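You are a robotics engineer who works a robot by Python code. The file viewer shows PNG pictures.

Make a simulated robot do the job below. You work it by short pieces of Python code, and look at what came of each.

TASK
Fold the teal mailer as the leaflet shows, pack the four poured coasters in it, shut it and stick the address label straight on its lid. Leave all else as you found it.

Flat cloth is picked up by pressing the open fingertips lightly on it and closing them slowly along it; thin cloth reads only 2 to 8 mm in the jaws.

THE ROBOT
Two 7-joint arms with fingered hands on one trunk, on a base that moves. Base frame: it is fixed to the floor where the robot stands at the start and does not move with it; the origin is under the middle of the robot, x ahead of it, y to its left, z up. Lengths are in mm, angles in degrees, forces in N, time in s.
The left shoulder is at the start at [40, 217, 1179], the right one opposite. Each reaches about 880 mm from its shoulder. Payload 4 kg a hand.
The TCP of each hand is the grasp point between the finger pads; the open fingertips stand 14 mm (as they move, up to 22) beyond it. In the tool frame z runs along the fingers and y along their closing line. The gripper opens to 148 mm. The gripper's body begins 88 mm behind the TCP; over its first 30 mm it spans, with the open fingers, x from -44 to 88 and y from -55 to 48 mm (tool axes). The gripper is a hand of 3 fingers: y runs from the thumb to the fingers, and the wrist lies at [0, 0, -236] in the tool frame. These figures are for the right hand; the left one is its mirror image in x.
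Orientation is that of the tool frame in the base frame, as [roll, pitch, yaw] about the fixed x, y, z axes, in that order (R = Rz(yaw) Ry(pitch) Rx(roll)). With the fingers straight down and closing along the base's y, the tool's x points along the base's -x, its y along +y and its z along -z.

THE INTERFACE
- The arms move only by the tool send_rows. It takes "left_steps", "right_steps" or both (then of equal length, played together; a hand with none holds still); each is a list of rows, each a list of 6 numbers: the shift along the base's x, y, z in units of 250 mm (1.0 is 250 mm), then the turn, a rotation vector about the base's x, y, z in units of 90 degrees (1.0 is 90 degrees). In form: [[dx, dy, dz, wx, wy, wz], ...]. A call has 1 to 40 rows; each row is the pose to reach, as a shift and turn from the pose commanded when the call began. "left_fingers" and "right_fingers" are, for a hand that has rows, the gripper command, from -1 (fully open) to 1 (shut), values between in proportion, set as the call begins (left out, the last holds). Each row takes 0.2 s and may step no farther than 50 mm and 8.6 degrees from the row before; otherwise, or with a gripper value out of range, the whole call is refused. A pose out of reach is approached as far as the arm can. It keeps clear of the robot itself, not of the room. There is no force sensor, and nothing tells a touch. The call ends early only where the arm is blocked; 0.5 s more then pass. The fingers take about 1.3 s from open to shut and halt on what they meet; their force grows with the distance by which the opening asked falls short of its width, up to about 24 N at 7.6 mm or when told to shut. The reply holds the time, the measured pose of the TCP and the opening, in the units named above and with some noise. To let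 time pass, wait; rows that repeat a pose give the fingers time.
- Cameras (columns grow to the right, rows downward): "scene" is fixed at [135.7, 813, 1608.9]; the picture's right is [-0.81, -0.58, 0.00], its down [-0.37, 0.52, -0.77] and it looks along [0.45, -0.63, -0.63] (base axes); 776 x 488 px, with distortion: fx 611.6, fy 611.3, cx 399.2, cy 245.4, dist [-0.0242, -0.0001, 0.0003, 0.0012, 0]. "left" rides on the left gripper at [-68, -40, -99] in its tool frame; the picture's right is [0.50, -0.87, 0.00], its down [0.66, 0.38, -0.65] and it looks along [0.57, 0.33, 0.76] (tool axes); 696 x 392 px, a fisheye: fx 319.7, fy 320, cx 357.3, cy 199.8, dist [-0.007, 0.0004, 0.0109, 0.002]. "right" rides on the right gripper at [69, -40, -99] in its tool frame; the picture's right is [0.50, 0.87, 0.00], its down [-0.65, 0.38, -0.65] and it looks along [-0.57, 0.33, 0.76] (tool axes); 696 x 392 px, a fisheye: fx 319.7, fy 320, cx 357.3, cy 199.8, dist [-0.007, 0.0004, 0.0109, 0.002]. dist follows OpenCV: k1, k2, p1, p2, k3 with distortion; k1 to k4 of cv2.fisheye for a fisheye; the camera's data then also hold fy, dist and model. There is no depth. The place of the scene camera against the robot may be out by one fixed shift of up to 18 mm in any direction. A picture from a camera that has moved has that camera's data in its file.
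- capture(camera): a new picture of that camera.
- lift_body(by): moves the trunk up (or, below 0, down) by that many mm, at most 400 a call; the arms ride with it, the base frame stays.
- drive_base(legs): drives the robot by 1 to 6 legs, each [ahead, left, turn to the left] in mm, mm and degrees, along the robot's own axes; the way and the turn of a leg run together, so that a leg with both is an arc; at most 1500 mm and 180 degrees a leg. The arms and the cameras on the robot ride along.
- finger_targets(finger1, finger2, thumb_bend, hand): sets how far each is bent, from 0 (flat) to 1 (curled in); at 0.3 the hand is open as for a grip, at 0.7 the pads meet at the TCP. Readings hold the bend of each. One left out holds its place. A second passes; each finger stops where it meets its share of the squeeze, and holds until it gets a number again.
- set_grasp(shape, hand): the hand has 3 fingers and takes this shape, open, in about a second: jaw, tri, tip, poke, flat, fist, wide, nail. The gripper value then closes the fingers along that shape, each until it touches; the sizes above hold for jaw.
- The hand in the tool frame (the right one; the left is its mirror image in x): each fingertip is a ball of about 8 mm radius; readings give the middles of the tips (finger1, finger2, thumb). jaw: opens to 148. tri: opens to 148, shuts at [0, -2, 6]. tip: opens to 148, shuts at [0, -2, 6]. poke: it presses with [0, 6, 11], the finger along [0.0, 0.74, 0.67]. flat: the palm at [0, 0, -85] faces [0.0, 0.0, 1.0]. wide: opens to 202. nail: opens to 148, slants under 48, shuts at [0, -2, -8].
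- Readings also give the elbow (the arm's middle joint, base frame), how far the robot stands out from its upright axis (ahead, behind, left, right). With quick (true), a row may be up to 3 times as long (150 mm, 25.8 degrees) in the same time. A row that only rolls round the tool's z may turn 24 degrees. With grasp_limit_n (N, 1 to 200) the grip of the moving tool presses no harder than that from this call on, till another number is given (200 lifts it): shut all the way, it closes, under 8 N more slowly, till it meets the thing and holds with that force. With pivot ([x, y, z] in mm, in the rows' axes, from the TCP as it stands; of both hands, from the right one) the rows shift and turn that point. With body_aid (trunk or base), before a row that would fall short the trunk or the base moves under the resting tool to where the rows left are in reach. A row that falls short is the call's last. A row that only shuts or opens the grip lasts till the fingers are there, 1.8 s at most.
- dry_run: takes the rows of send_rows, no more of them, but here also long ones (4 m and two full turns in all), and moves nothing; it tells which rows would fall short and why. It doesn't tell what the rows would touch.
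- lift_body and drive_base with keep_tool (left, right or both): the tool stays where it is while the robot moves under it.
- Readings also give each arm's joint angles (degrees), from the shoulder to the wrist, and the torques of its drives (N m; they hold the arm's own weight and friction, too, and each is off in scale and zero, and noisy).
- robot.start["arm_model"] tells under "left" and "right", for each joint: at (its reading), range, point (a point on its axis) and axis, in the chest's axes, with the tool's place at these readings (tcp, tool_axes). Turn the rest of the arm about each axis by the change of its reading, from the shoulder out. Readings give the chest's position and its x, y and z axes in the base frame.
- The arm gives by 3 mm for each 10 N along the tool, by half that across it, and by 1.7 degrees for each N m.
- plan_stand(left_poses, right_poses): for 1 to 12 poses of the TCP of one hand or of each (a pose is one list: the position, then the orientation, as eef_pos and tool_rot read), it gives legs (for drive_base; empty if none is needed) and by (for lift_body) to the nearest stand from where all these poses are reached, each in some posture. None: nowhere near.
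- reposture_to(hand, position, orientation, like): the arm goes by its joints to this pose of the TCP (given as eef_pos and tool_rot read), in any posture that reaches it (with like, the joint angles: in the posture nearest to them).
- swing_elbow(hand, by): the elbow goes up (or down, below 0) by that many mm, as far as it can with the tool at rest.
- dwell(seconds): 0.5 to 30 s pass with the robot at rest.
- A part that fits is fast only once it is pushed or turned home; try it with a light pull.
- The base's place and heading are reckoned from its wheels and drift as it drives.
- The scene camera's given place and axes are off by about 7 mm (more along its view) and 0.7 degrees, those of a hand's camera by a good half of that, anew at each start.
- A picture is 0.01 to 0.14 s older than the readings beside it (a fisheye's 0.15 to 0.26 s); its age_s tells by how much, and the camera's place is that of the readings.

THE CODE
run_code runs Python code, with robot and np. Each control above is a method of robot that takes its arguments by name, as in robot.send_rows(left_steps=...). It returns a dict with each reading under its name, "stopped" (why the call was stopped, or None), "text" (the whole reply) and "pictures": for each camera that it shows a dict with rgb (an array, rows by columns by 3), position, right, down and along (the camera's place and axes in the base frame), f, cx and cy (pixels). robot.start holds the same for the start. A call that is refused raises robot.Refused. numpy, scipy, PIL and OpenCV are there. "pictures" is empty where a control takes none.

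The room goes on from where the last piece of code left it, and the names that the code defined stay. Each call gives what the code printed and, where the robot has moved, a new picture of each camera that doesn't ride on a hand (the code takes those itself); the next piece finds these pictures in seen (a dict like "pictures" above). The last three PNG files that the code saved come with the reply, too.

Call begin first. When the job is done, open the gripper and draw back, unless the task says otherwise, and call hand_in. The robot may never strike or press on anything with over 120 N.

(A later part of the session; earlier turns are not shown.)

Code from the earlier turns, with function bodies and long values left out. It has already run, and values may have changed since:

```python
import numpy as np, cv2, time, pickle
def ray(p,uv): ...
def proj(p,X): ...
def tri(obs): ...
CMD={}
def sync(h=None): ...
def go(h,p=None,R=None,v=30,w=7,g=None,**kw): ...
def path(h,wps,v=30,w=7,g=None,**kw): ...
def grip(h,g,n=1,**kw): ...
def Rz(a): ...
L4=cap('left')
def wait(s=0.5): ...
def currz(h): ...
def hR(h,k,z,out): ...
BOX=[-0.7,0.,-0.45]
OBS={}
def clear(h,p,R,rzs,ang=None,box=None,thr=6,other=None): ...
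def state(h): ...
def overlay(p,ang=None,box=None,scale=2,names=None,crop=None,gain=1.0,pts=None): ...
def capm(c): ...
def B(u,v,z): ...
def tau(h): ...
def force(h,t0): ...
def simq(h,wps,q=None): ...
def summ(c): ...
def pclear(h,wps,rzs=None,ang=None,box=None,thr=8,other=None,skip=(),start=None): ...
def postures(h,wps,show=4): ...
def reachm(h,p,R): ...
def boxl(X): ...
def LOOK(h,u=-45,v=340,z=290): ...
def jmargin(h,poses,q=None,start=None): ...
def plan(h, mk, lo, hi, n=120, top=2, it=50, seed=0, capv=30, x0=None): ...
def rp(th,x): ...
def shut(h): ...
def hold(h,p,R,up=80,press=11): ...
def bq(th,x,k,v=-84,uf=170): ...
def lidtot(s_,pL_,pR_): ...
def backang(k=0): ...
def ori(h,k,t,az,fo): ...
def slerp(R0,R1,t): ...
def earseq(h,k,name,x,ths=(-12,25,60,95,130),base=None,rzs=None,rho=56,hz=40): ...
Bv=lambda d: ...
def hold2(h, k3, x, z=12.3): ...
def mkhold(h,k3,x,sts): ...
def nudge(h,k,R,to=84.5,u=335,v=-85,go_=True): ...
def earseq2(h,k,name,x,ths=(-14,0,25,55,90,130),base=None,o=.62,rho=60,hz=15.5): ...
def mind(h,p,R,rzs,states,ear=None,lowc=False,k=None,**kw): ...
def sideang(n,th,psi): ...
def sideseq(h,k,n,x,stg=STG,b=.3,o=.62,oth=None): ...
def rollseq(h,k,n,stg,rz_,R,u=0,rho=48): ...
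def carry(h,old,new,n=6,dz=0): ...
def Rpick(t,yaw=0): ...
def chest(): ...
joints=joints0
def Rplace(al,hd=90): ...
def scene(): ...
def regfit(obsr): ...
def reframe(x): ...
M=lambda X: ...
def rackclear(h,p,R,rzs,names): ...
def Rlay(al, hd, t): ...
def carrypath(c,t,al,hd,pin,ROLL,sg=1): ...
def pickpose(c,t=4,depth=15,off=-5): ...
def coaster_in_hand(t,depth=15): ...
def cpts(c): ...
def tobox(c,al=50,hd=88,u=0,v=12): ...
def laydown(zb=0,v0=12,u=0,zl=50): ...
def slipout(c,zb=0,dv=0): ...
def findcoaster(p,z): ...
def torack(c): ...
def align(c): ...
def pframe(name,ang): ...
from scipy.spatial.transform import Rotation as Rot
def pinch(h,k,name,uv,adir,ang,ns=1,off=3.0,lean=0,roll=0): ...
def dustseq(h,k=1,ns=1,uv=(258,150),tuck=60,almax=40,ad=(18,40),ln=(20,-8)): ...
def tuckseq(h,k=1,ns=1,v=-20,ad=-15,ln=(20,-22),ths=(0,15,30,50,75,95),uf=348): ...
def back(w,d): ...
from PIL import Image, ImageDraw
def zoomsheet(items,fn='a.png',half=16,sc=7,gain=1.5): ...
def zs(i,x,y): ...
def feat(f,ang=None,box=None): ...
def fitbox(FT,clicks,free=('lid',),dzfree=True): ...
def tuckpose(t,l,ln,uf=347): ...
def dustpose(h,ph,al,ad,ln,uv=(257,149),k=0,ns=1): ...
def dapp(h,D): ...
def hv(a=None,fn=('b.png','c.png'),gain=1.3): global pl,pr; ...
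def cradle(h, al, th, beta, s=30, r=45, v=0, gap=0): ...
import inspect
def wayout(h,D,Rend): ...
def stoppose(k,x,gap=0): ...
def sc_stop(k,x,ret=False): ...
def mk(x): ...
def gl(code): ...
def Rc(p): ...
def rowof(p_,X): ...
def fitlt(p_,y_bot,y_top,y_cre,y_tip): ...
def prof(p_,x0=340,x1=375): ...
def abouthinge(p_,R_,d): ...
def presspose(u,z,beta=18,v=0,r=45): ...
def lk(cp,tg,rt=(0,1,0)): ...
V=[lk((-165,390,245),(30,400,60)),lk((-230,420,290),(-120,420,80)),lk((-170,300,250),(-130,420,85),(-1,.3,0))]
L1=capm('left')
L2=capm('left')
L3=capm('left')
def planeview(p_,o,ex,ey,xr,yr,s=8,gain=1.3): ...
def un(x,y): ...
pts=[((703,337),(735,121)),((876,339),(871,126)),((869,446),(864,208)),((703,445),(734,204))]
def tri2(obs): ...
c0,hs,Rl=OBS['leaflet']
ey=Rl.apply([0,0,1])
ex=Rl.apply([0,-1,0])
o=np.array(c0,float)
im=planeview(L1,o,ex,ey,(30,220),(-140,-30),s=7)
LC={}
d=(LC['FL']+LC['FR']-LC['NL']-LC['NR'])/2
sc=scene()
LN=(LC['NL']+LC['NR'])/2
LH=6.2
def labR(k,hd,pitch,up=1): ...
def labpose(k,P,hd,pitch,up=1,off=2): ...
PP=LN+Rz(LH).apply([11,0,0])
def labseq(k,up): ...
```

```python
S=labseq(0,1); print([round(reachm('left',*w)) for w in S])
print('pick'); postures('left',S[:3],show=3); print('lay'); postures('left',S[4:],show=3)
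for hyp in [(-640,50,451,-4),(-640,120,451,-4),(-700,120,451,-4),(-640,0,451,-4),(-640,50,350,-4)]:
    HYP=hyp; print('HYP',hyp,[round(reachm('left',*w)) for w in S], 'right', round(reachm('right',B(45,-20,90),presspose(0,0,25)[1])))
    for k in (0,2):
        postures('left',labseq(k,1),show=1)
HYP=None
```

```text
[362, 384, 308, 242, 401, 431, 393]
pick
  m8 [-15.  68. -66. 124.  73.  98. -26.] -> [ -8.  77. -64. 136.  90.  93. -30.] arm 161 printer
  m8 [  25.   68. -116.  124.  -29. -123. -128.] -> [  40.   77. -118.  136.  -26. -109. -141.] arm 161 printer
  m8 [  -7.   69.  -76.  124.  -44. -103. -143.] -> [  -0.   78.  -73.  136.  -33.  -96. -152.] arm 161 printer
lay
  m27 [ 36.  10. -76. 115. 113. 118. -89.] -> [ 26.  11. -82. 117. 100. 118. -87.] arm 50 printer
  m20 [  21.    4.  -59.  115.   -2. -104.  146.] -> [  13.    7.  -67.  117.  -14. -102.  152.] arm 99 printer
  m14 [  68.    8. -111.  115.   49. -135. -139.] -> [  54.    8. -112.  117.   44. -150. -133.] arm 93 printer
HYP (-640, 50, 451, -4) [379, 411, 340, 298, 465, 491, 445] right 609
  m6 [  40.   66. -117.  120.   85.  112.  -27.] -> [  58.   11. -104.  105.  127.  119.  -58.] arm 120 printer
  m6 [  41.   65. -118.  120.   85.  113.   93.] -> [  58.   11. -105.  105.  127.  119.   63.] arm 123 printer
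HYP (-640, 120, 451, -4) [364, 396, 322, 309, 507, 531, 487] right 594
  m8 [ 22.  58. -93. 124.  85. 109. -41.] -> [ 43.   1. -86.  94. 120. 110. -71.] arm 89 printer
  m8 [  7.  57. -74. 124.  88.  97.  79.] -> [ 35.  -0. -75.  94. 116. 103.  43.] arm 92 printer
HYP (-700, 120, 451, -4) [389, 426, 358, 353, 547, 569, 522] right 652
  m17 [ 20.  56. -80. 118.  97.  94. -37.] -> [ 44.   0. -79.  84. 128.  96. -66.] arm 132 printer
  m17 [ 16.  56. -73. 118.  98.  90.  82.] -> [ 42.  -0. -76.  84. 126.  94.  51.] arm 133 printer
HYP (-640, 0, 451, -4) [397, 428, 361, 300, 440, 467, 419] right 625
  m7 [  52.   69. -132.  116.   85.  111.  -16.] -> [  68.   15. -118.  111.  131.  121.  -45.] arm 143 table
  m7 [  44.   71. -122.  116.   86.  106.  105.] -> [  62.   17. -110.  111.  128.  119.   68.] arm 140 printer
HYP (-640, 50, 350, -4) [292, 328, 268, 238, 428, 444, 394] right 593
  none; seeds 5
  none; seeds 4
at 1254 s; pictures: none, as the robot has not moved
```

```python
def labseq(k,up=1):
    dv=Rz(LH).apply([1,0,0])
    return [labpose(k,PP-dv*45+[0,0,3],LH,8,up),labpose(k,PP,LH,6,up),labpose(k,PP+[-3,0,30],LH,8,up),labpose(k,[-130,320,115],0,8,up),labpose(k,[-70,220,125],-4,12,up),labpose(k,B(-46,-20,140),BOX[2],22,up),labpose(k,B(-46,-20,92),BOX[2],22,up),labpose(k,B(-100,-20,100),BOX[2],22,up)]
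for hyp in [None,(-600,60,451,-4),(-640,60,451,-4),(-640,60,470,5)]:
    HYP=hyp; S=labseq(0); print('HYP',hyp,[round(reachm('left',*w)) for w in S], 'right', round(reachm('right',B(45,-20,90),presspose(0,0,25)[1])))
    for k in (0,2):
        print(' k',k); postures('left',labseq(k,1),show=3)
HYP=None; print(joints('left'))
```

```text
HYP None [365, 384, 349, 336, 337, 403, 431, 397] right 521
 k 0
  m14 [-15.  68. -65. 123.  74.  97. -25.] -> [ 17.   8. -69. 116. 104. 104. -90.] arm 73 printer
  m12 [  37.   65. -131.  123.   62.  133.  -37.] -> [  58.    7. -115.  116.  106.  148.  -71.] arm 103 printer
  m1 [  26.   68. -116.  123.  -29. -122. -128.] -> [  39.   12.  -94.  116.   17. -130. -167.] arm 47 printer
 k 2
  m14 [  29.   67. -120.  123.   66.  125.   86.] -> [  48.   10. -104.  116.  103.  140.   43.] arm 66 printer
  m14 [ -4.  69. -78. 123.  73. 103.  93.] -> [ 23.  10. -76. 116. 103. 111.  33.] arm 49 printer
  m14 [  24.   68. -113.  123.  -30. -121.  -10.] -> [  38.   12.  -93.  116.   15. -129.  -50.] arm 46 printer
HYP (-600, 60, 451, -4) [368, 393, 358, 356, 371, 446, 472, 434] right 569
 k 0
  m18 [  38.   64. -121.  123.   76.  122.  -33.] -> [  59.    8. -109.  107.  122.  129.  -60.] arm 111 printer
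  m18 [-16.  63. -52. 123.  86.  84. -28.] -> [ 21.   5. -64. 107. 111.  98. -86.] arm 100 printer
  m1 [  30.   66. -111.  123.  -25. -116. -135.] -> [  47.   10.  -94.  107.   20. -122. -167.] arm 76 printer
 k 2
  m18 [  35.   65. -118.  123.   77.  120.   87.] -> [  57.    8. -106.  107.  121.  128.   58.] arm 103 printer
  m18 [  2.  66. -76. 123.  82.  98.  91.] -> [ 32.   9. -77. 107. 112. 109.  40.] arm 70 printer
  m18 [  28.   66. -108.  123.  -26. -114.  -16.] -> [  44.   10.  -92.  107.   17. -120.  -51.] arm 74 printer
HYP (-640, 60, 451, -4) [380, 408, 374, 378, 398, 472, 497, 457] right 607
 k 0
  m22 [  37.   65. -112.  120.   86.  110.  -28.] -> [  58.    9. -104.  102.  129.  117.  -56.] arm 121 printer
  m22 [  9.  66. -76. 120.  90.  93. -27.] -> [ 38.  10. -78. 102. 120. 104. -74.] arm 94 printer
  m22 [-14.  59. -45. 120.  93.  75. -28.] -> [ 25.   5. -62. 102. 117.  93. -83.] arm 122 printer
 k 2
  m22 [  41.   64. -117.  120.   85.  113.   92.] -> [  61.    9. -108.  102.  131.  118.   67.] arm 123 printer
  m22 [  8.  65. -75. 120.  90.  92.  93.] -> [ 38.  10. -78. 102. 120. 104.  46.] arm 94 printer
  m22 [  33.   65. -107.  120.  -25. -108.  -19.] -> [  49.   11.  -93.  102.   18. -112.  -51.] arm 101 printer
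HYP (-640, 60, 470, 5) [408, 438, 405, 413, 436, 508, 532, 491] right 579
 k 0
  m23 [ 17.  58. -79. 114.  95.  80. -25.] -> [ 40.   2. -84.  93. 125.  94. -67.] arm 124 printer
  m18 [  46.   56. -118.  114.   92.  102.  -24.] -> [  60.   -0. -110.   93.  137.  106.  -47.] arm 124 printer
  m14 [-20.  33. -15. 114. 111.  30. -40.] -> [ 17.  -6. -54.  93. 119.  73. -86.] arm 124 printer
 k 2
  m23 [  37.   58. -106.  114.  -30.  -95.  -27.] -> [  49.    2.  -96.   93.   11. -101.  -57.] arm 124 printer
  m22 [ 17.  58. -78. 114.  95.  80.  95.] -> [ 39.   2. -83.  93. 125.  94.  52.] arm 124 printer
  m22 [ 11.  57. -71. 114. -42. -75. -44.] -> [ 33.   1. -75.  93.  -5. -89. -81.] arm 124 printer
[  93.8   71.2 -108.9  121.3  110.5  -87.4   91.5]
at 1254 s; pictures: none, as the robot has not moved
```

```python
go('left',CMD['left'][0]+[-20,0,60],CMD['left'][1])
r=robot.lift_body(by=15); r=robot.drive_base(legs=[[-86,9,6]]); print(r['stopped'])
wait(.5); sync('left'); sync('right'); print(chest()[0],np.degrees(np.arctan2(chest()[1][0,1],chest()[1][0,0])),chest()[1],CMD['left'][0],CMD['right'][0])
S=labseq(2); A0=labpose(2,PP+[-90,-10,70],LH,25)
P_=postures('left',[A0]+S,show=4)
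print(simq('left',[(np.array([-270,400,200.]),slerp(CMD['left'][1],A0[1],.5)),A0]+S))
```

```text
left pos [-167.1  367.8  205.8] err [-0.9 -1.2 -0.8] aerr [-0.1 -0.2  0. ] gap 147.3 q [ 103.   74. -107.  127.  121.  -98.   97.] t 1255.0
None
[-631.5   50.9  464.9] -2.756308818923822 [[ 1. -0.  0.]
 [ 0.  1.  0.]
 [-0. -0.  1.]] [-290.   415.5  220.5] [-146.8  -94.4  244.8]
  m1 [  57.   74. -122.  143.   -9.  -96.  -39.] -> [  55.    5. -103.   98.   20. -109.  -46.] arm 124 printer
  m1 [  57.   74. -122.  143.  113.   96.   83.] -> [  61.    3. -111.   98.  134.  111.   71.] arm 124 printer
  m1 [ 18.  75. -76. 143. -11. -86. -54.] -> [ 35.   5. -78.  98.  -1. -95. -76.] arm 119 printer
  m1 [ 20.  75. -79. 143. 119.  87.  77.] -> [ 39.   6. -83.  98. 123.  98.  50.] arm 116 printer
end [ 150.  146. -146.  143.  103.  -64.  171.  434.] min [ 56. -90.  99.] max [143. 121. -20. 171. 467.]
at 1258 s; pictures: scene
```

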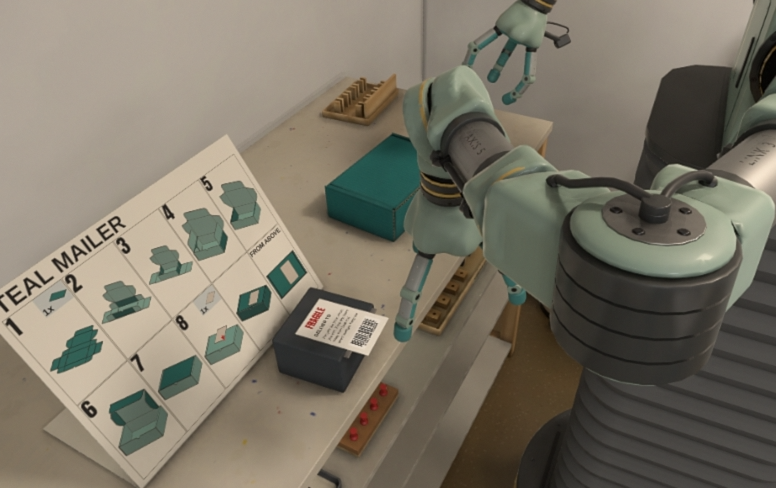

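```python
A0=labpose(2,PP+Rz(LH).apply([-90,0,5]),LH,8)
pc_,Rcur=CMD['left']; Rv=labR(2,LH,90)[0]; rv=(Rv*Rcur.inv()).as_rotvec(degrees=True); print(rv)
ang_=np.linalg.norm(rv); axs=rv/ang_
for d in (ang_,ang_-360):
    Wt=[(np.array([-300,415,170.]),Rot.from_rotvec(axs*np.radians(d*f_))*Rcur) for f_ in (.33,.66,1)]
    Wt+=[labpose(2,[-295,410,125],LH,55),labpose(2,[-280,405,95],LH,28),A0]
    print(round(d),pclear('left',Wt,[(45,6)]*3,thr=60),simq('left',Wt),simq('left',Wt+S))
    if d==ang_: Wa=Wt
    else: Wb=Wt
```

```text
[ -0.    5.  167.7]
168 {'printer': (46.3, 'f1_tip')} end [-30.  43. -21. 120.  95.  45.  93.   0.] min [ 95. -95.  76.] max [143. 163.  78. 171. 151.] end [ 19.  -1. -57.  98. 119.  79.  34.   0.] min [ 95. -95.  30.] max [143. 163.  80. 171. 151.]
-192 {'printer': (46.3, 'f1_tip')} end [  29.   63. -106.  120.  -33. -103.  -23.    0.] min [ -33. -103.  -91.] max [143. 120. -73.  86.  15.] end [  48.    6.  -94.   98.   12. -105.  -57.    0.] min [ -33. -105.  -91.] max [143. 120. -73.  86.  15.]
at 1258 s; pictures: none, as the robot has not moved
```

```python
d=ang_-360
Wt=[(np.array([-300,430,z_]),Rot.from_rotvec(axs*np.radians(d*f_))*Rcur) for f_,z_ in ((.33,190.),(.66,150.),(1,110.))]
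Wt+=[labpose(2,[-295,460,85],LH,60),labpose(2,[-285,440,75],LH,32),A0]
c_=pclear('left',Wt,[(45,6)]*3,thr=90); print(c_,simq('left',Wt),simq('left',Wt+S))
path('left',Wt[:3],g=0,v=20,w=8); path('left',Wt[3:],g=.35,v=20,w=6); wait(.5)
L4=capm('left'); LP=np.array([LC[k_] for k_ in ('FL','FR','NR','NL','pFL','pFR','barL','barR')])
overlay(L4,pts=LP,gain=1.2).save('a.png')
```

```text
{'printer': (41.6, 'f2_2'), 'table': (87.7, 'f1_tip')} end [  29.   63. -105.  120.  -33. -103.  -24.    0.] min [ -33. -103.  -98.] max [136. 121. -63.  86.   0.] end [  47.    6.  -93.   98.   11. -104.  -57.    0.] min [ -33. -104.  -98.] max [136. 121. -63.  86.   0.]
Traceback (most recent call last):
  File "code270", line 5, in <module>
    path('left',Wt[:3],g=0,v=20,w=8); path('left',Wt[3:],g=.35,v=20,w=6); wait(.5)
    ~~~~^^^^^^^^^^^^^^^^^^^^^^^^^^^^
Short: left hand would fall short: row 24, 25 (row 24: joint 7 at its end (1 is at the shoulder); short by 1.0 mm and 93.0 degrees; another posture of the arm reaches the last pose; with body_aid the robot looks for a place from which the rows are in reach)
left fingertips at the last pose, as now bent (base frame): [[346.0, 415.0, 963.0], [379.0, 277.0, 963.0], [482.0, 375.0, 963.0]]
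at 1258 s; pictures: scene
```

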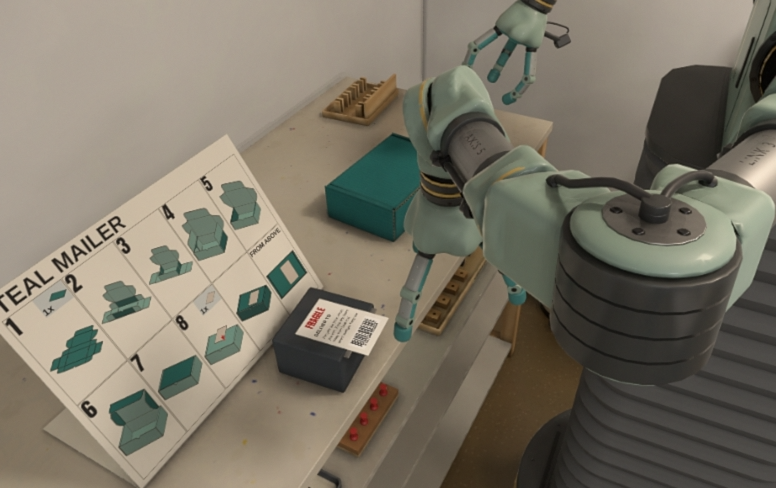

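```python
path('left',Wt[:2],g=0,v=20,w=8); path('left',Wt[2:3],v=20,w=8); path('left',Wt[3:],g=.35,v=20,w=6); wait(.5)
L4=capm('left'); LP=np.array([LC[k_] for k_ in ('FL','FR','NR','NL','pFL','pFR','barL','barR')])
overlay(L4,pts=LP,gain=1.2).save('a.png')
```

```text
left pos [-300.9  430.6  150. ] err [-0.9  0.6  0. ] aerr [-0.1  0.3 -0.2] gap 73.1 q [ 83.  74. -99. 125. 109. -94. -32.] t 1262.3
left pos [-298.5  430.3  109.7] err [ 1.5  0.3 -0.3] aerr [-0.2 -0.2 -0.2] gap 73.1 q [ 73.  73. -95. 124.  99. -89. -97.] t 1264.8
left pos [-270.8  399.4   80.7] err [ 0.4 -0.4  1.2] aerr [-0.  0. -0.] gap 47.3 q [  28.   63. -104.  120.  -34. -103.  -24.] t 1268.1
at 1269 s; pictures: scene, a.png
```

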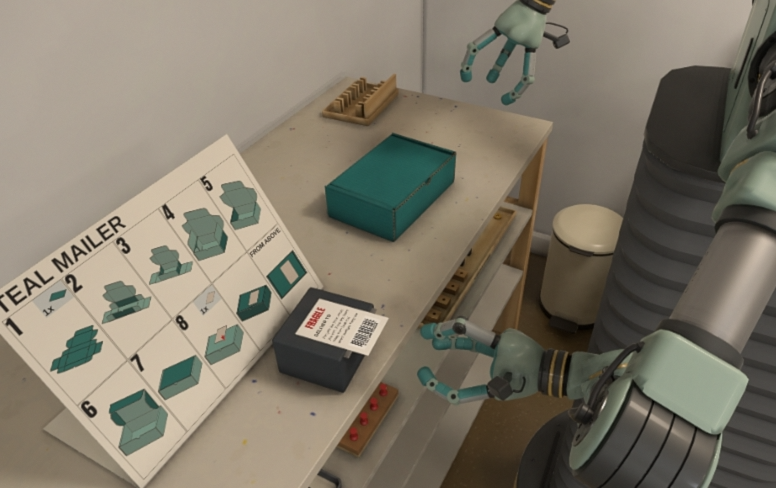

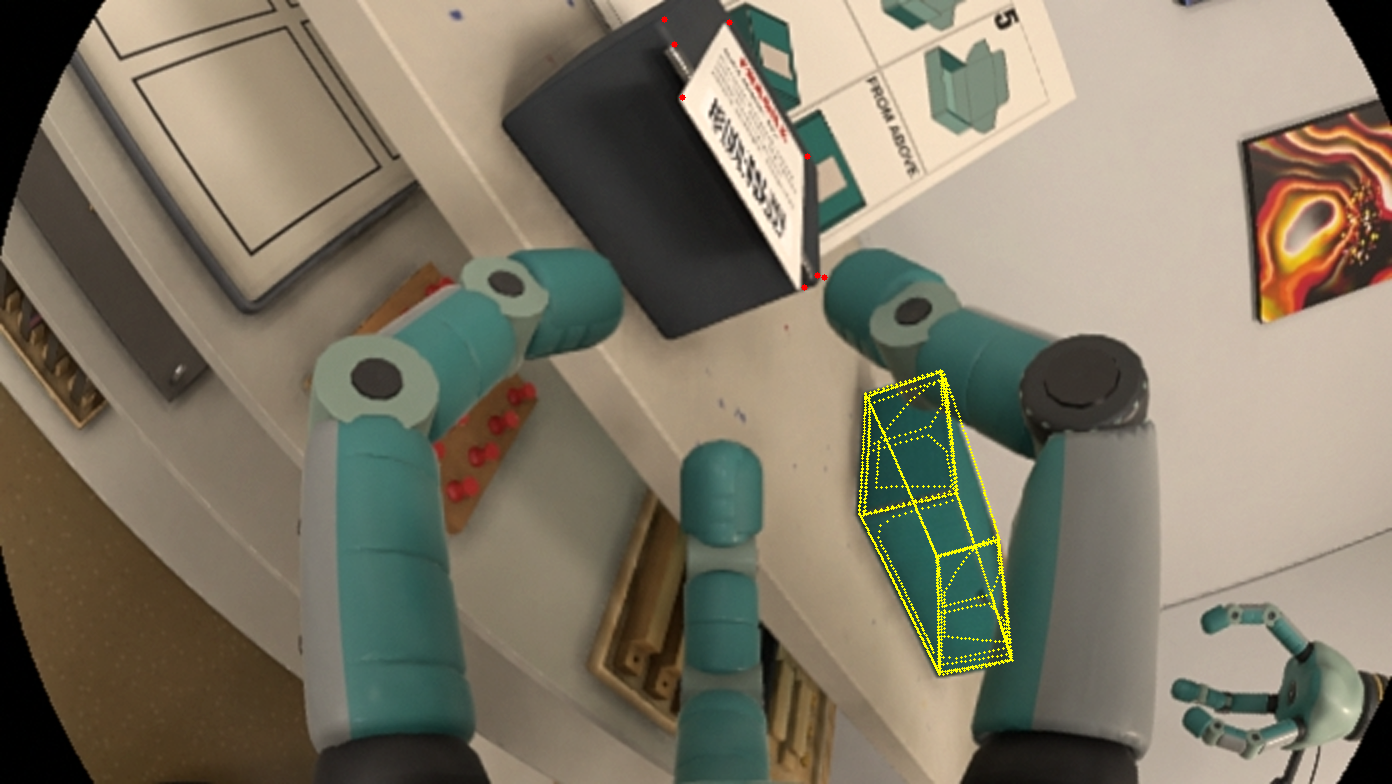

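```python
go('left',*labpose(2,PP+Rz(LH).apply([-35,0,0]),LH,6),v=15); wait(.5)
L5=capm('left'); overlay(L5,pts=LP,gain=1.2,names=[]).save('a.png')
zoomsheet([(p_,LC[k_]) for p_ in (L4,L5) for k_ in ('FL','FR','NR','NL','barL','barR')],'b.png',gain=1.1)
```

```text
left pos [-217.3  403.9   74.6] err [-0.8 -1.8  0.3] aerr [-0.1 -0.  -0. ] gap 47.3 q [  33.   60. -104.  112.  -33.  -97.  -23.] t 1270.0
at 1270 s; pictures: scene, a.png, b.png
```

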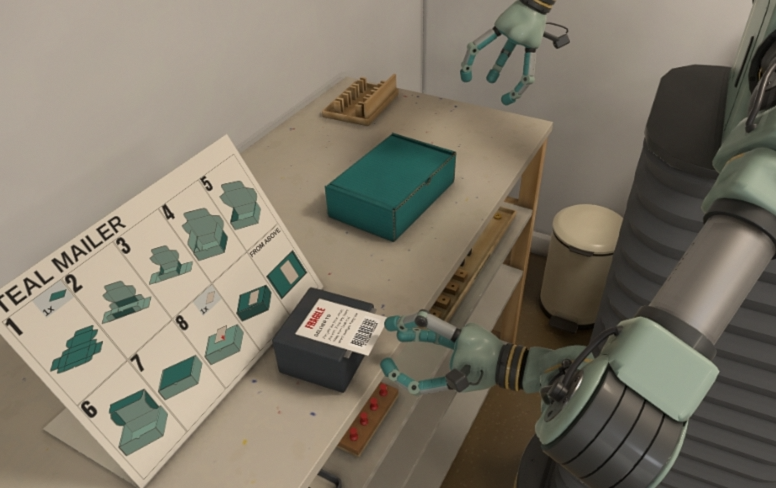

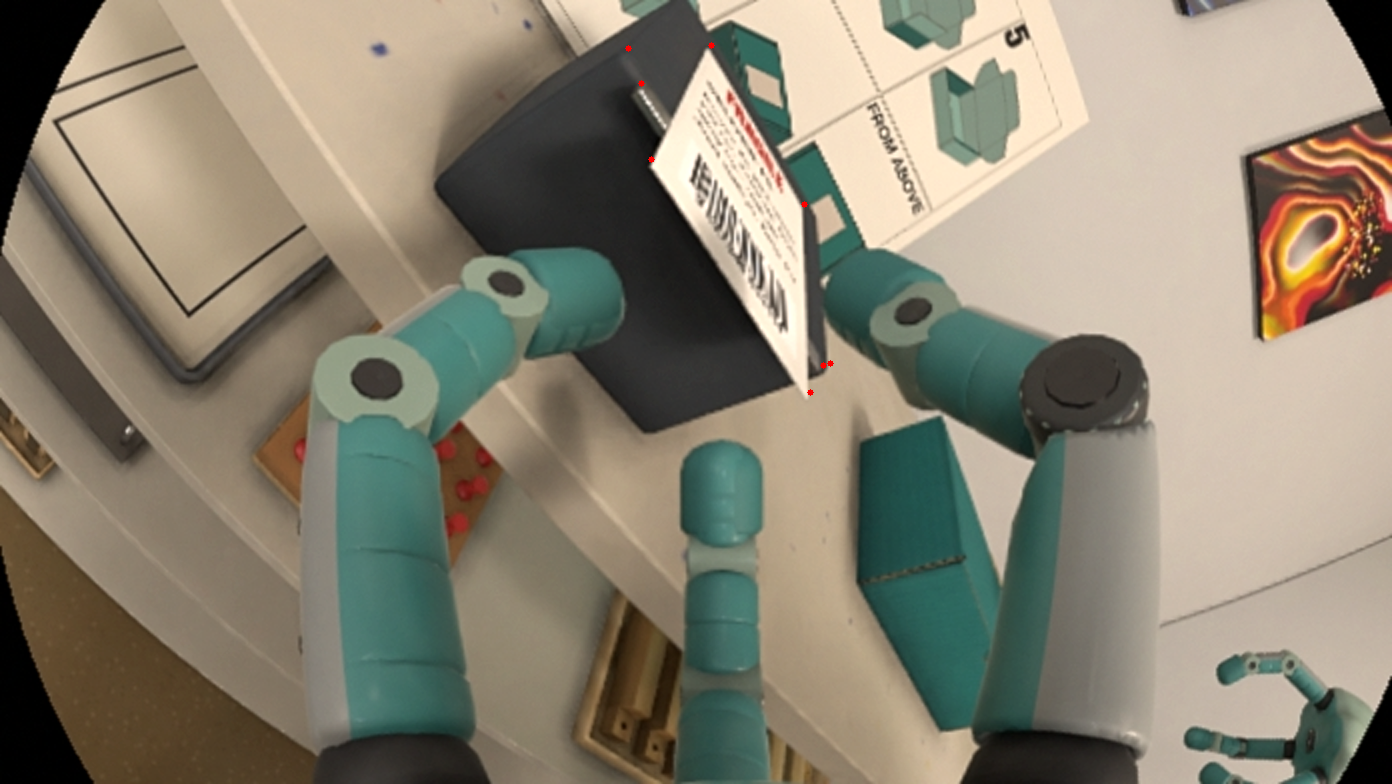

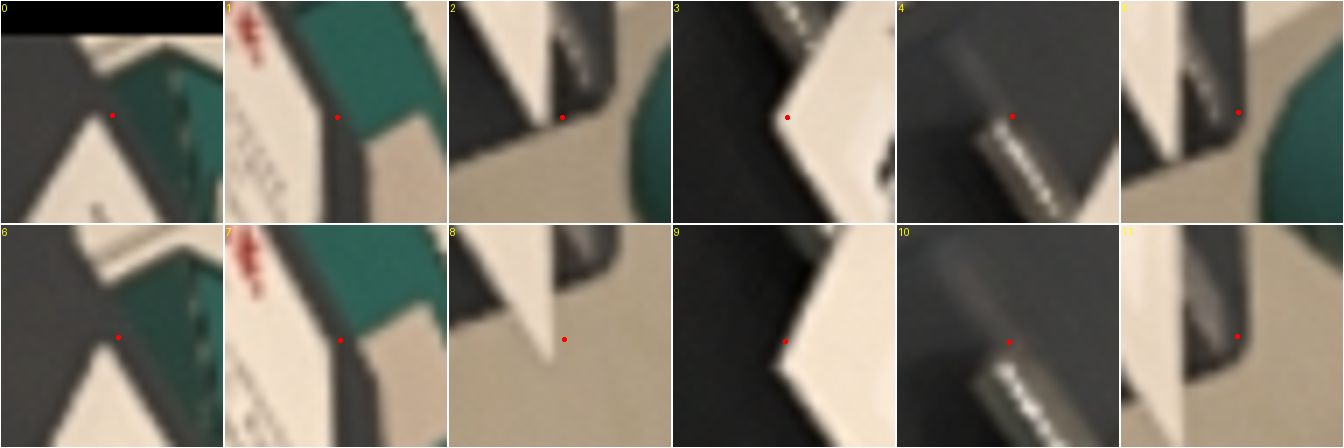

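```python
PP2=PP+[0,0,-1.0]
go('left',*labpose(2,PP2,LH,4),v=6); wait(.5)
L6=capm('left'); overlay(L6,pts=LP,gain=1.2,names=[]).save('a.png')
grip('left',1,n=6,grasp_limit_n=14); wait(.5); print(currz('left'))
L7=capm('left'); overlay(L7,pts=LP,gain=1.2,names=[]).save('b.png')
sc=scene(); overlay(sc,names=[],scale=7,crop=(262,275,432,400),gain=1.2).save('c.png')
```

```text
left pos [-182.   408.    73.5] err [-0.3 -1.5  0.4] aerr [0.2 0.1 0.1] gap 47.3 q [  36.   58. -102.  107.  -33.  -93.  -23.] t 1272.2
left pos [-180.6  408.8   73.4] err [ 1.1 -0.7  0.3] aerr [0.2 0.  0.1] gap 2.3 q [  36.   58. -102.  107.  -33.  -93.  -23.] t 1276.0
[(6.4728, 5.1), (5.816599999999999, 5.4), (9.2, 5.1)]
at 1277 s; pictures: scene, a.png, b.png, c.png
```

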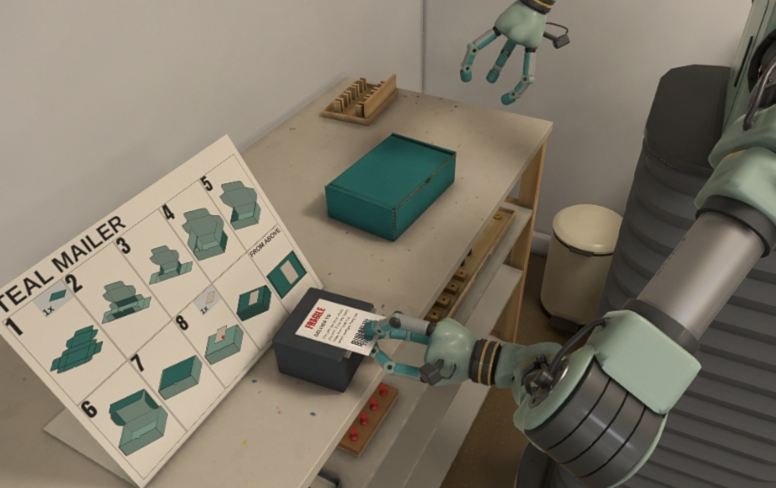

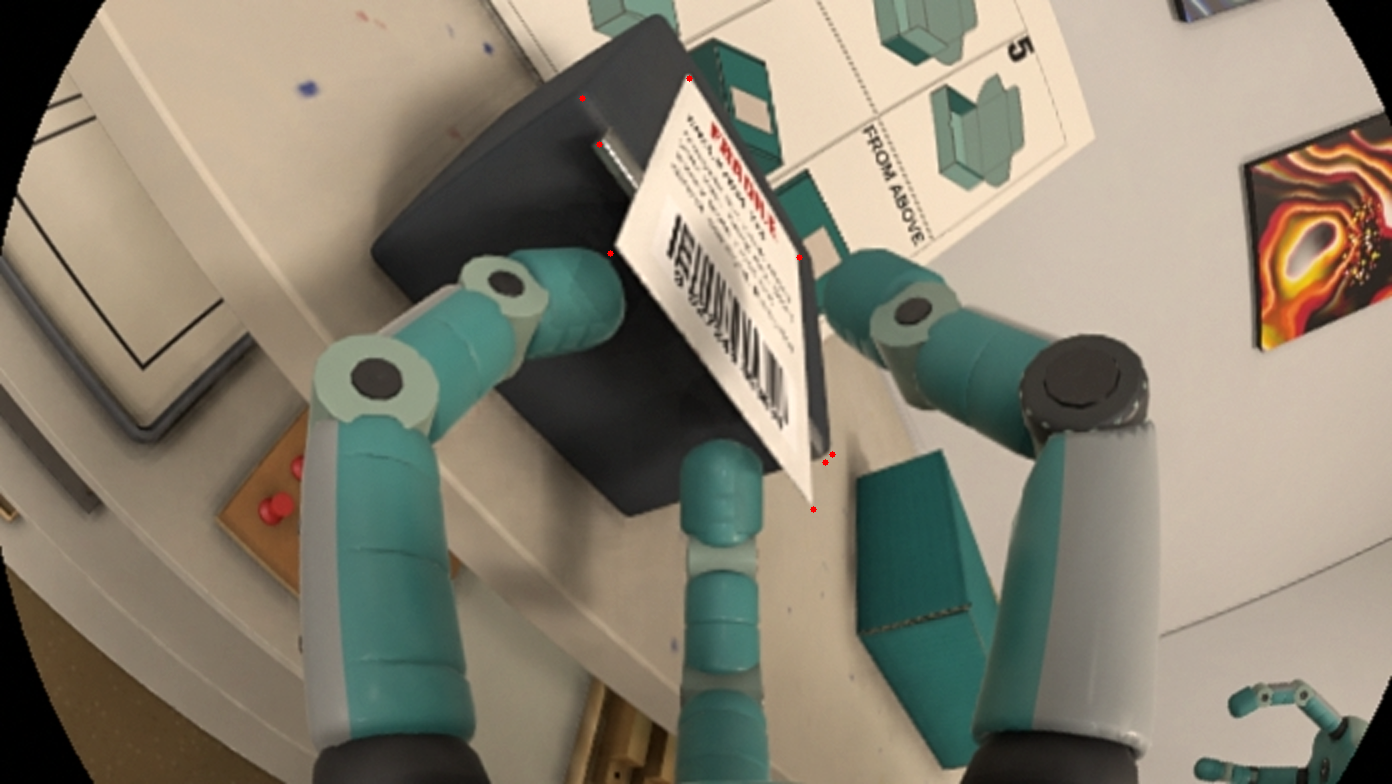

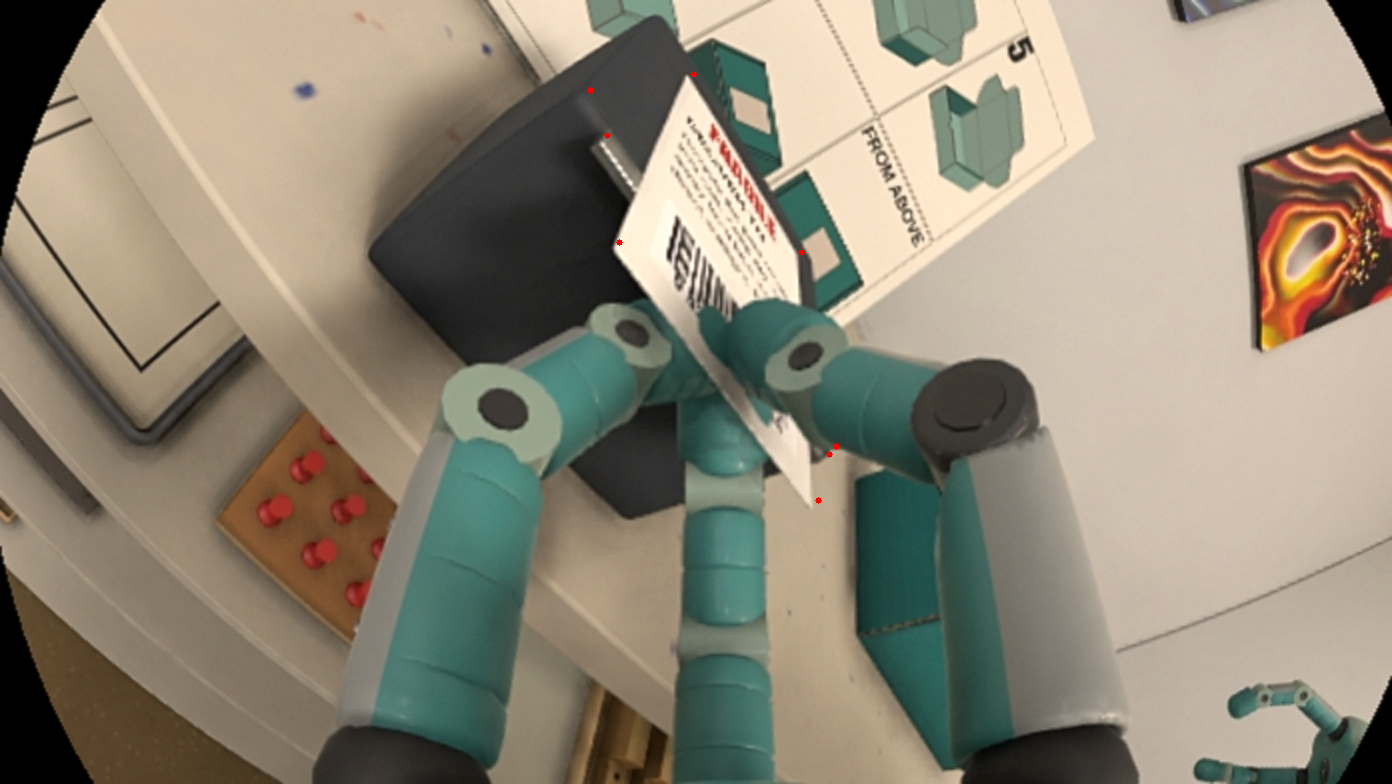

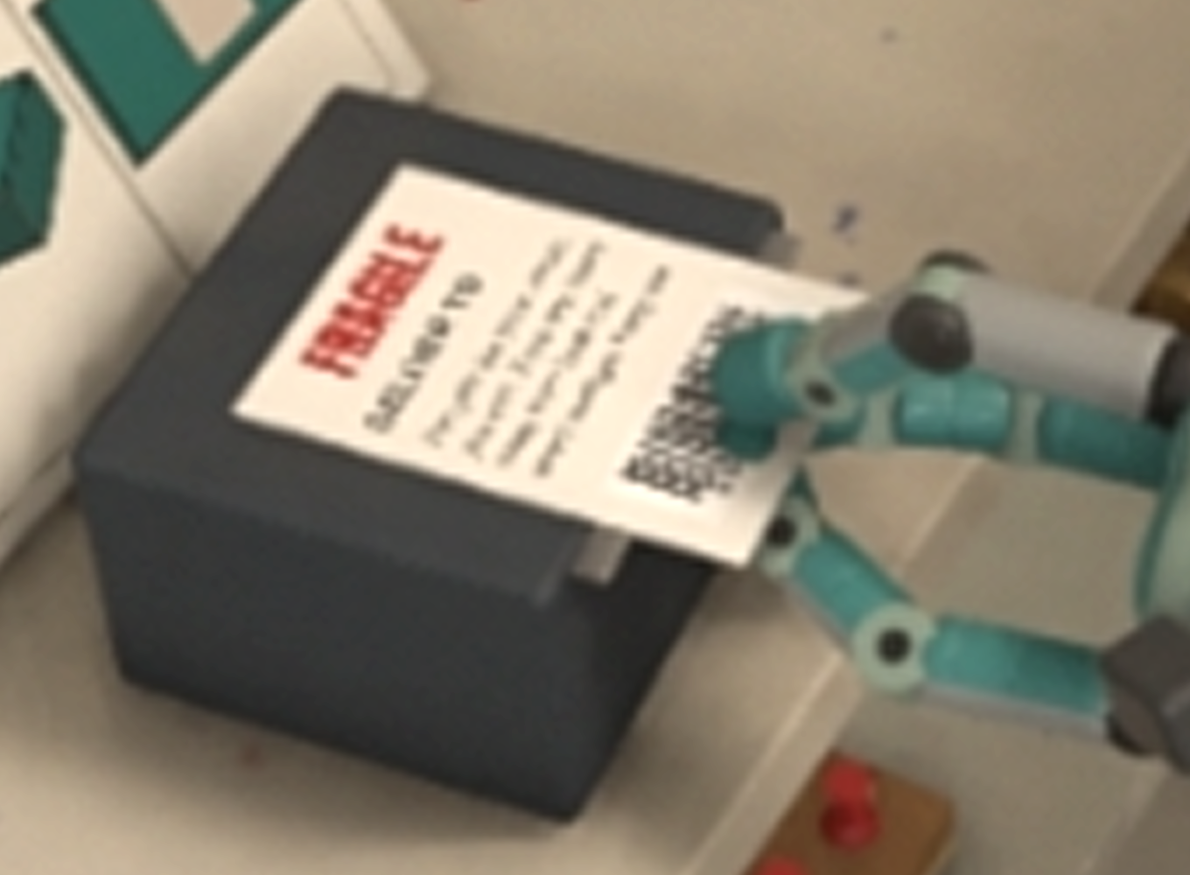

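```python
tl0=tau('left')
go('left',*labpose(2,PP2+[0,0,5],LH,5),v=2); wait(.5); print(force('left',tl0))
L7=capm('left'); overlay(L7,gain=1.2,names=[]).save('a.png')
go('left',*labpose(2,PP2+[0,0,13],LH,6),v=2); wait(.5); print(force('left',tl0),currz('left'))
L7=capm('left'); overlay(L7,gain=1.2,names=[]).save('b.png')
sc=scene(); overlay(sc,names=[],scale=7,crop=(262,275,432,400),gain=1.2).save('c.png')
```

```text
left pos [-182.7  407.2   78.6] err [-1.  -2.3  0.4] aerr [-0.3 -0.1 -0. ] gap 2.3 q [  37.   59. -102.  109.  -32.  -92.  -24.] t 1277.5
[ 1.3  0.2 -3.2]
left pos [-182.5  409.2   87.4] err [-0.7 -0.3  1.1] aerr [ 0.  -0.2 -0. ] gap 2.3 q [  38.   60. -102.  111.  -31.  -92.  -26.] t 1279.5
[-0.8 -0.2 -2.2] [(6.4728, 5.1), (5.816599999999999, 5.4), (8.1, 5.7)]
at 1280 s; pictures: scene, a.png, b.png, c.png
```

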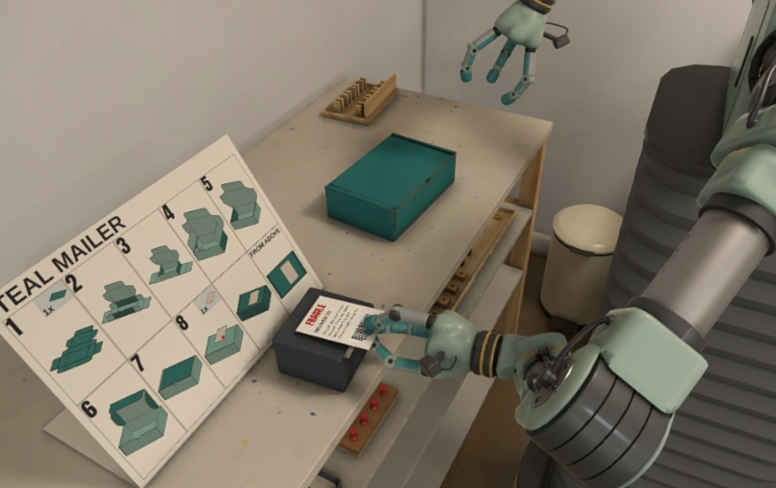

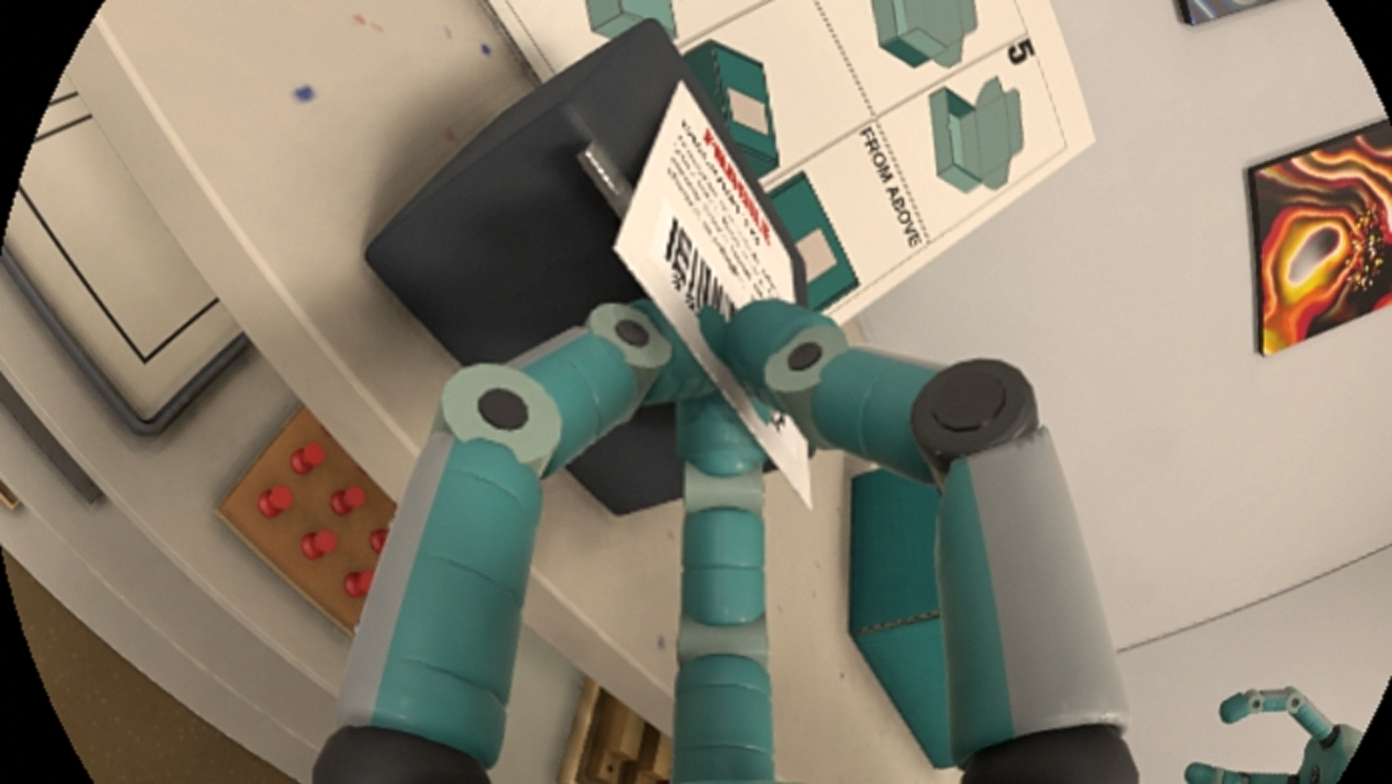

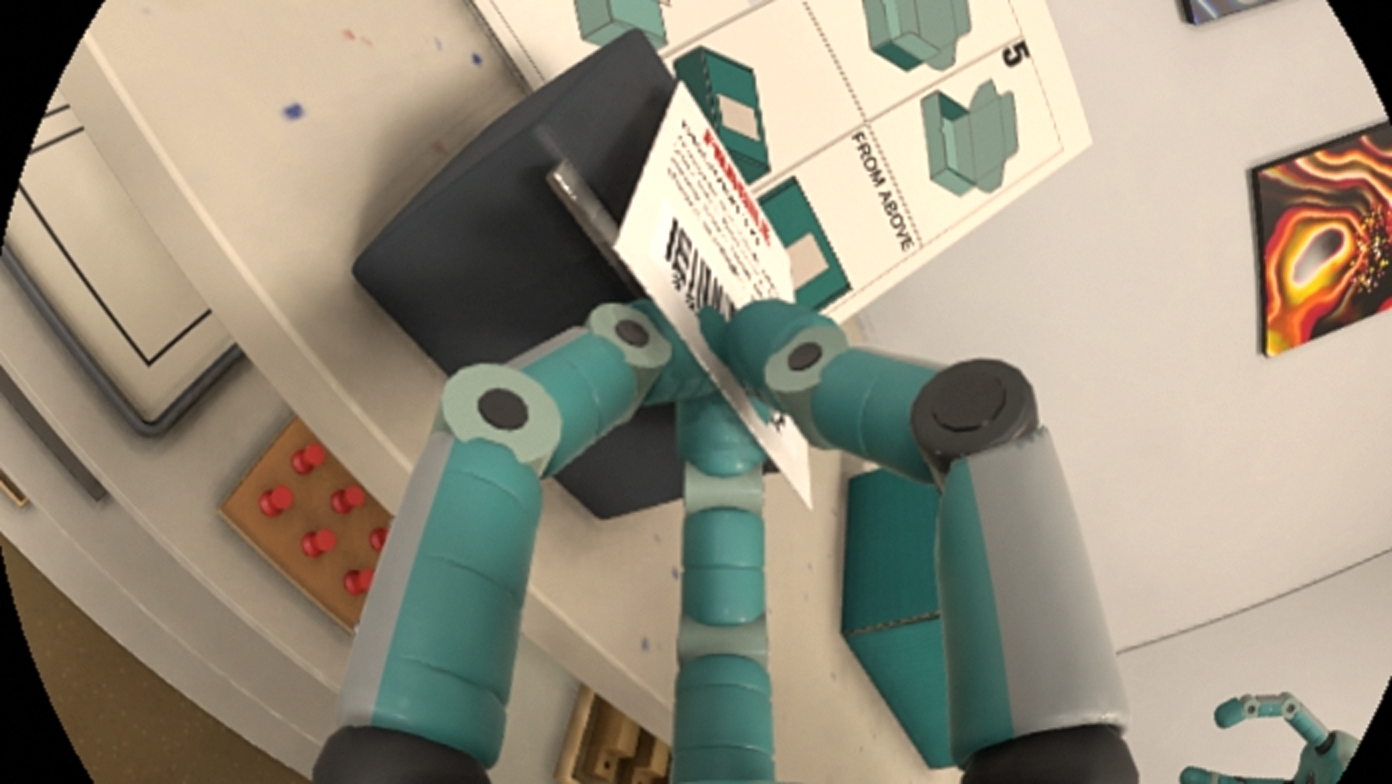

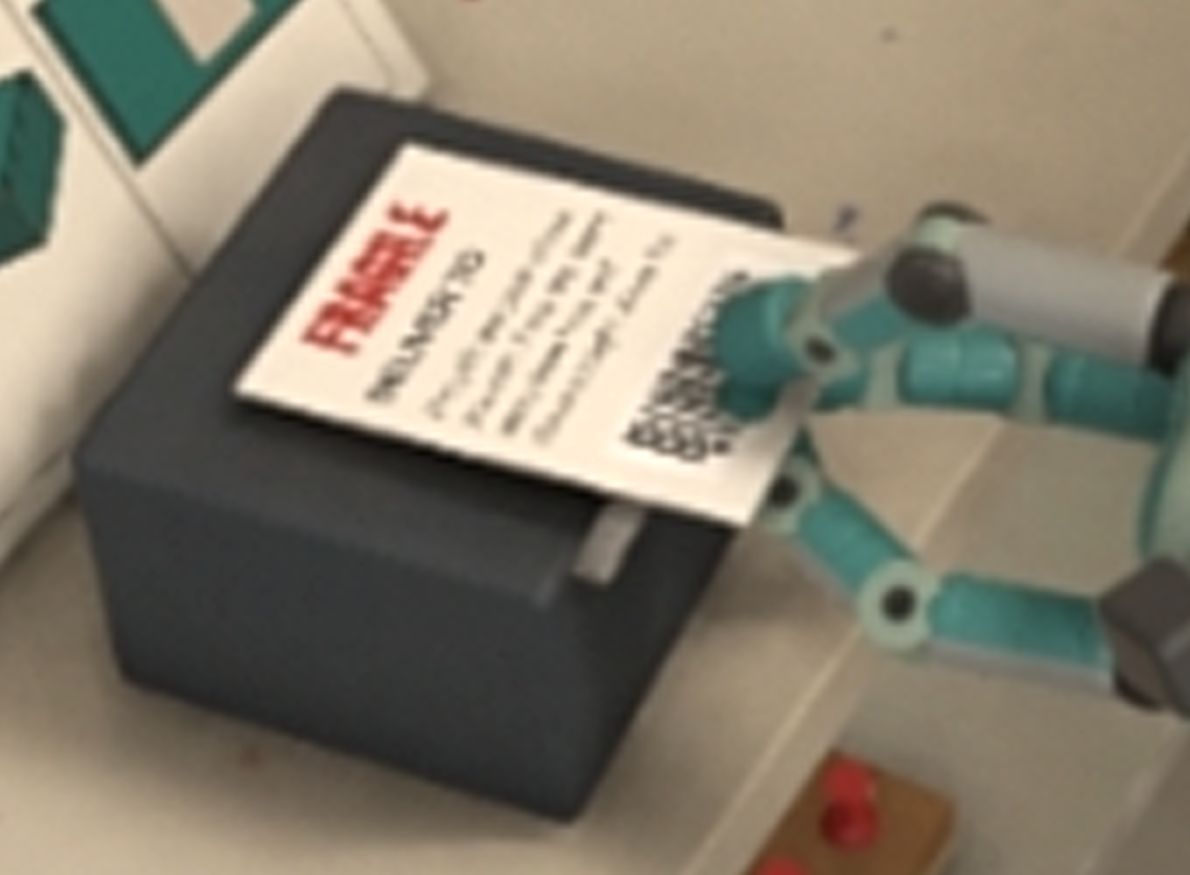

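```python
go('left',*labpose(2,PP2+[-3,0,32],LH,7),v=8)
def press2(u,v,z,k=2,beta=15,r=24,az=0):
    # two tips at (u,v,z); finger k behind them and raised
    zz=Bv(Rz(az).apply([np.sin(np.radians(beta)),0,-np.cos(np.radians(beta))])); out=Bv(Rz(az).apply([np.cos(np.radians(beta)),0,np.sin(np.radians(beta))]))
    return B(u,v,z)+out*r/2-6*zz,hR('right',k,zz,out)
LAY=labpose(2,B(-46,-20,93),BOX[2],20); sl=('left',LAY[0],LAY[1],[(8,6)]*3)
for k_ in (0,1,2):
    w=press2(48,-20,86,k_); hov=press2(48,-20,170,k_)
    print(k_,boxl(w[0]+w[1].apply([69,-40,-99])).round(0),summ(clear('right',w[0],w[1],[(24,6)]*3,thr=70,other=sl)).get('other'),round(reachm('right',*w)),simq('right',[hov,w]))
S=labseq(2); print(simq('left',S[3:]))
```

```text
left pos [-183.8  408.6  104.6] err [ 0.9 -0.9 -0.8] aerr [ 0.1  0.  -0.2] gap 2.3 q [  39.   62. -102.  116.  -29.  -91.  -30.] t 1281.0
0 [ 71.  49. 201.] (49.3, 'palm') 622 end [  86.    4. -122.   42.  118.  -65.  125.    0.] min [ 84. -71.  17.] max [124. 122. -59. 130.   0.]
1 [-45. -20. 170.] (0.3, 'cam') 622 end [  86.    4. -122.   42.  118.  -64.    5.    0.] min [ 90. -71.   5.] max [118. 123. -59.  14.   0.]
2 [ 71. -89. 201.] (49.3, 'palm') 622 end [  84.    5. -114.   43.  112.  -68. -113.    0.] min [  93.  -76. -113.] max [117. 117. -57. -14.   0.]
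end [  46.    6.  -92.   98.   10. -104.  -58.    0.] min [ -27. -104.  -62.] max [116.  16. -85. -33.   0.]
at 1281 s; pictures: scene
```

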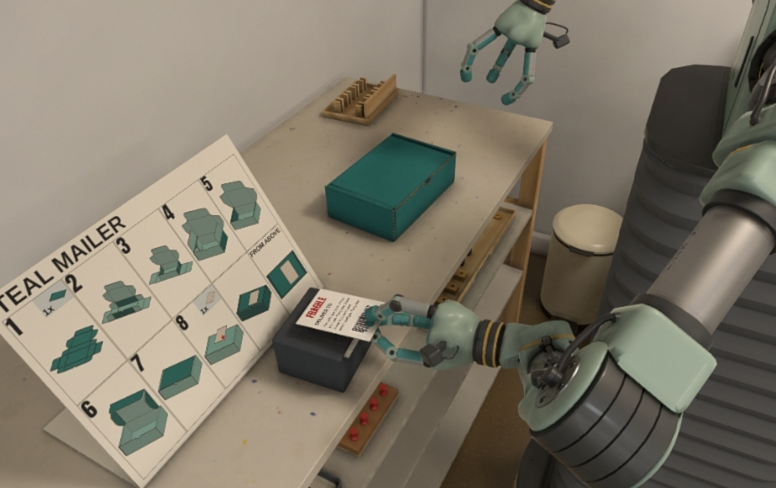

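```python
hov=press2(30,-30,175,2,beta=20)
print(pclear('right',[hov],[(45,6)]*3,thr=50,other=state('left')))
go('right',*hov,g=-.6,v=25,w=7); wait(.5)
R1=capm('right'); overlay(R1,gain=1.3,names=['lid','front','back','stripL','stripR']).save('a.png')
Wc=[labpose(2,[-135,320,115],0,7),labpose(2,[-80,220,122],-4,10),labpose(2,B(-62,90,125),BOX[2],12),labpose(2,B(-46,-20,122),BOX[2],14)]
c_=pclear('left',Wc,[(8,6)]*3,thr=60,other=state('right')); print(c_,simq('left',Wc))
```

```text
{}
right pos [ 41.9 -21.5 185.1] err [0.1 0.8 0.4] aerr [-0.2  0.2 -0. ] gap 117.3 q [  98.   14. -118.   69.  107.  -70.  -95.] t 1284.0
{'printer': (-4.9, 'f1_1'), 'front': (27.7, 'f1_1'), 'feL': (32.6, 'f0_1'), 'sideL': (31.1, 'f0_2'), 'stripL': (31.3, 'f0_2'), 'lid': (28.9, 'f1_1'), 'inL': (31.3, 'f0_2'), 'tuck': (28.9, 'f1_1'), 'dustL': (35.3, 'f0_2'), 'other': (46.0, 'f2_2')} end [ 50.   4. -93.  88.   1. -95. -57.   0.] min [-27. -95. -57.] max [116.   1. -87. -33.   0.]
at 1285 s; pictures: scene, a.png
```

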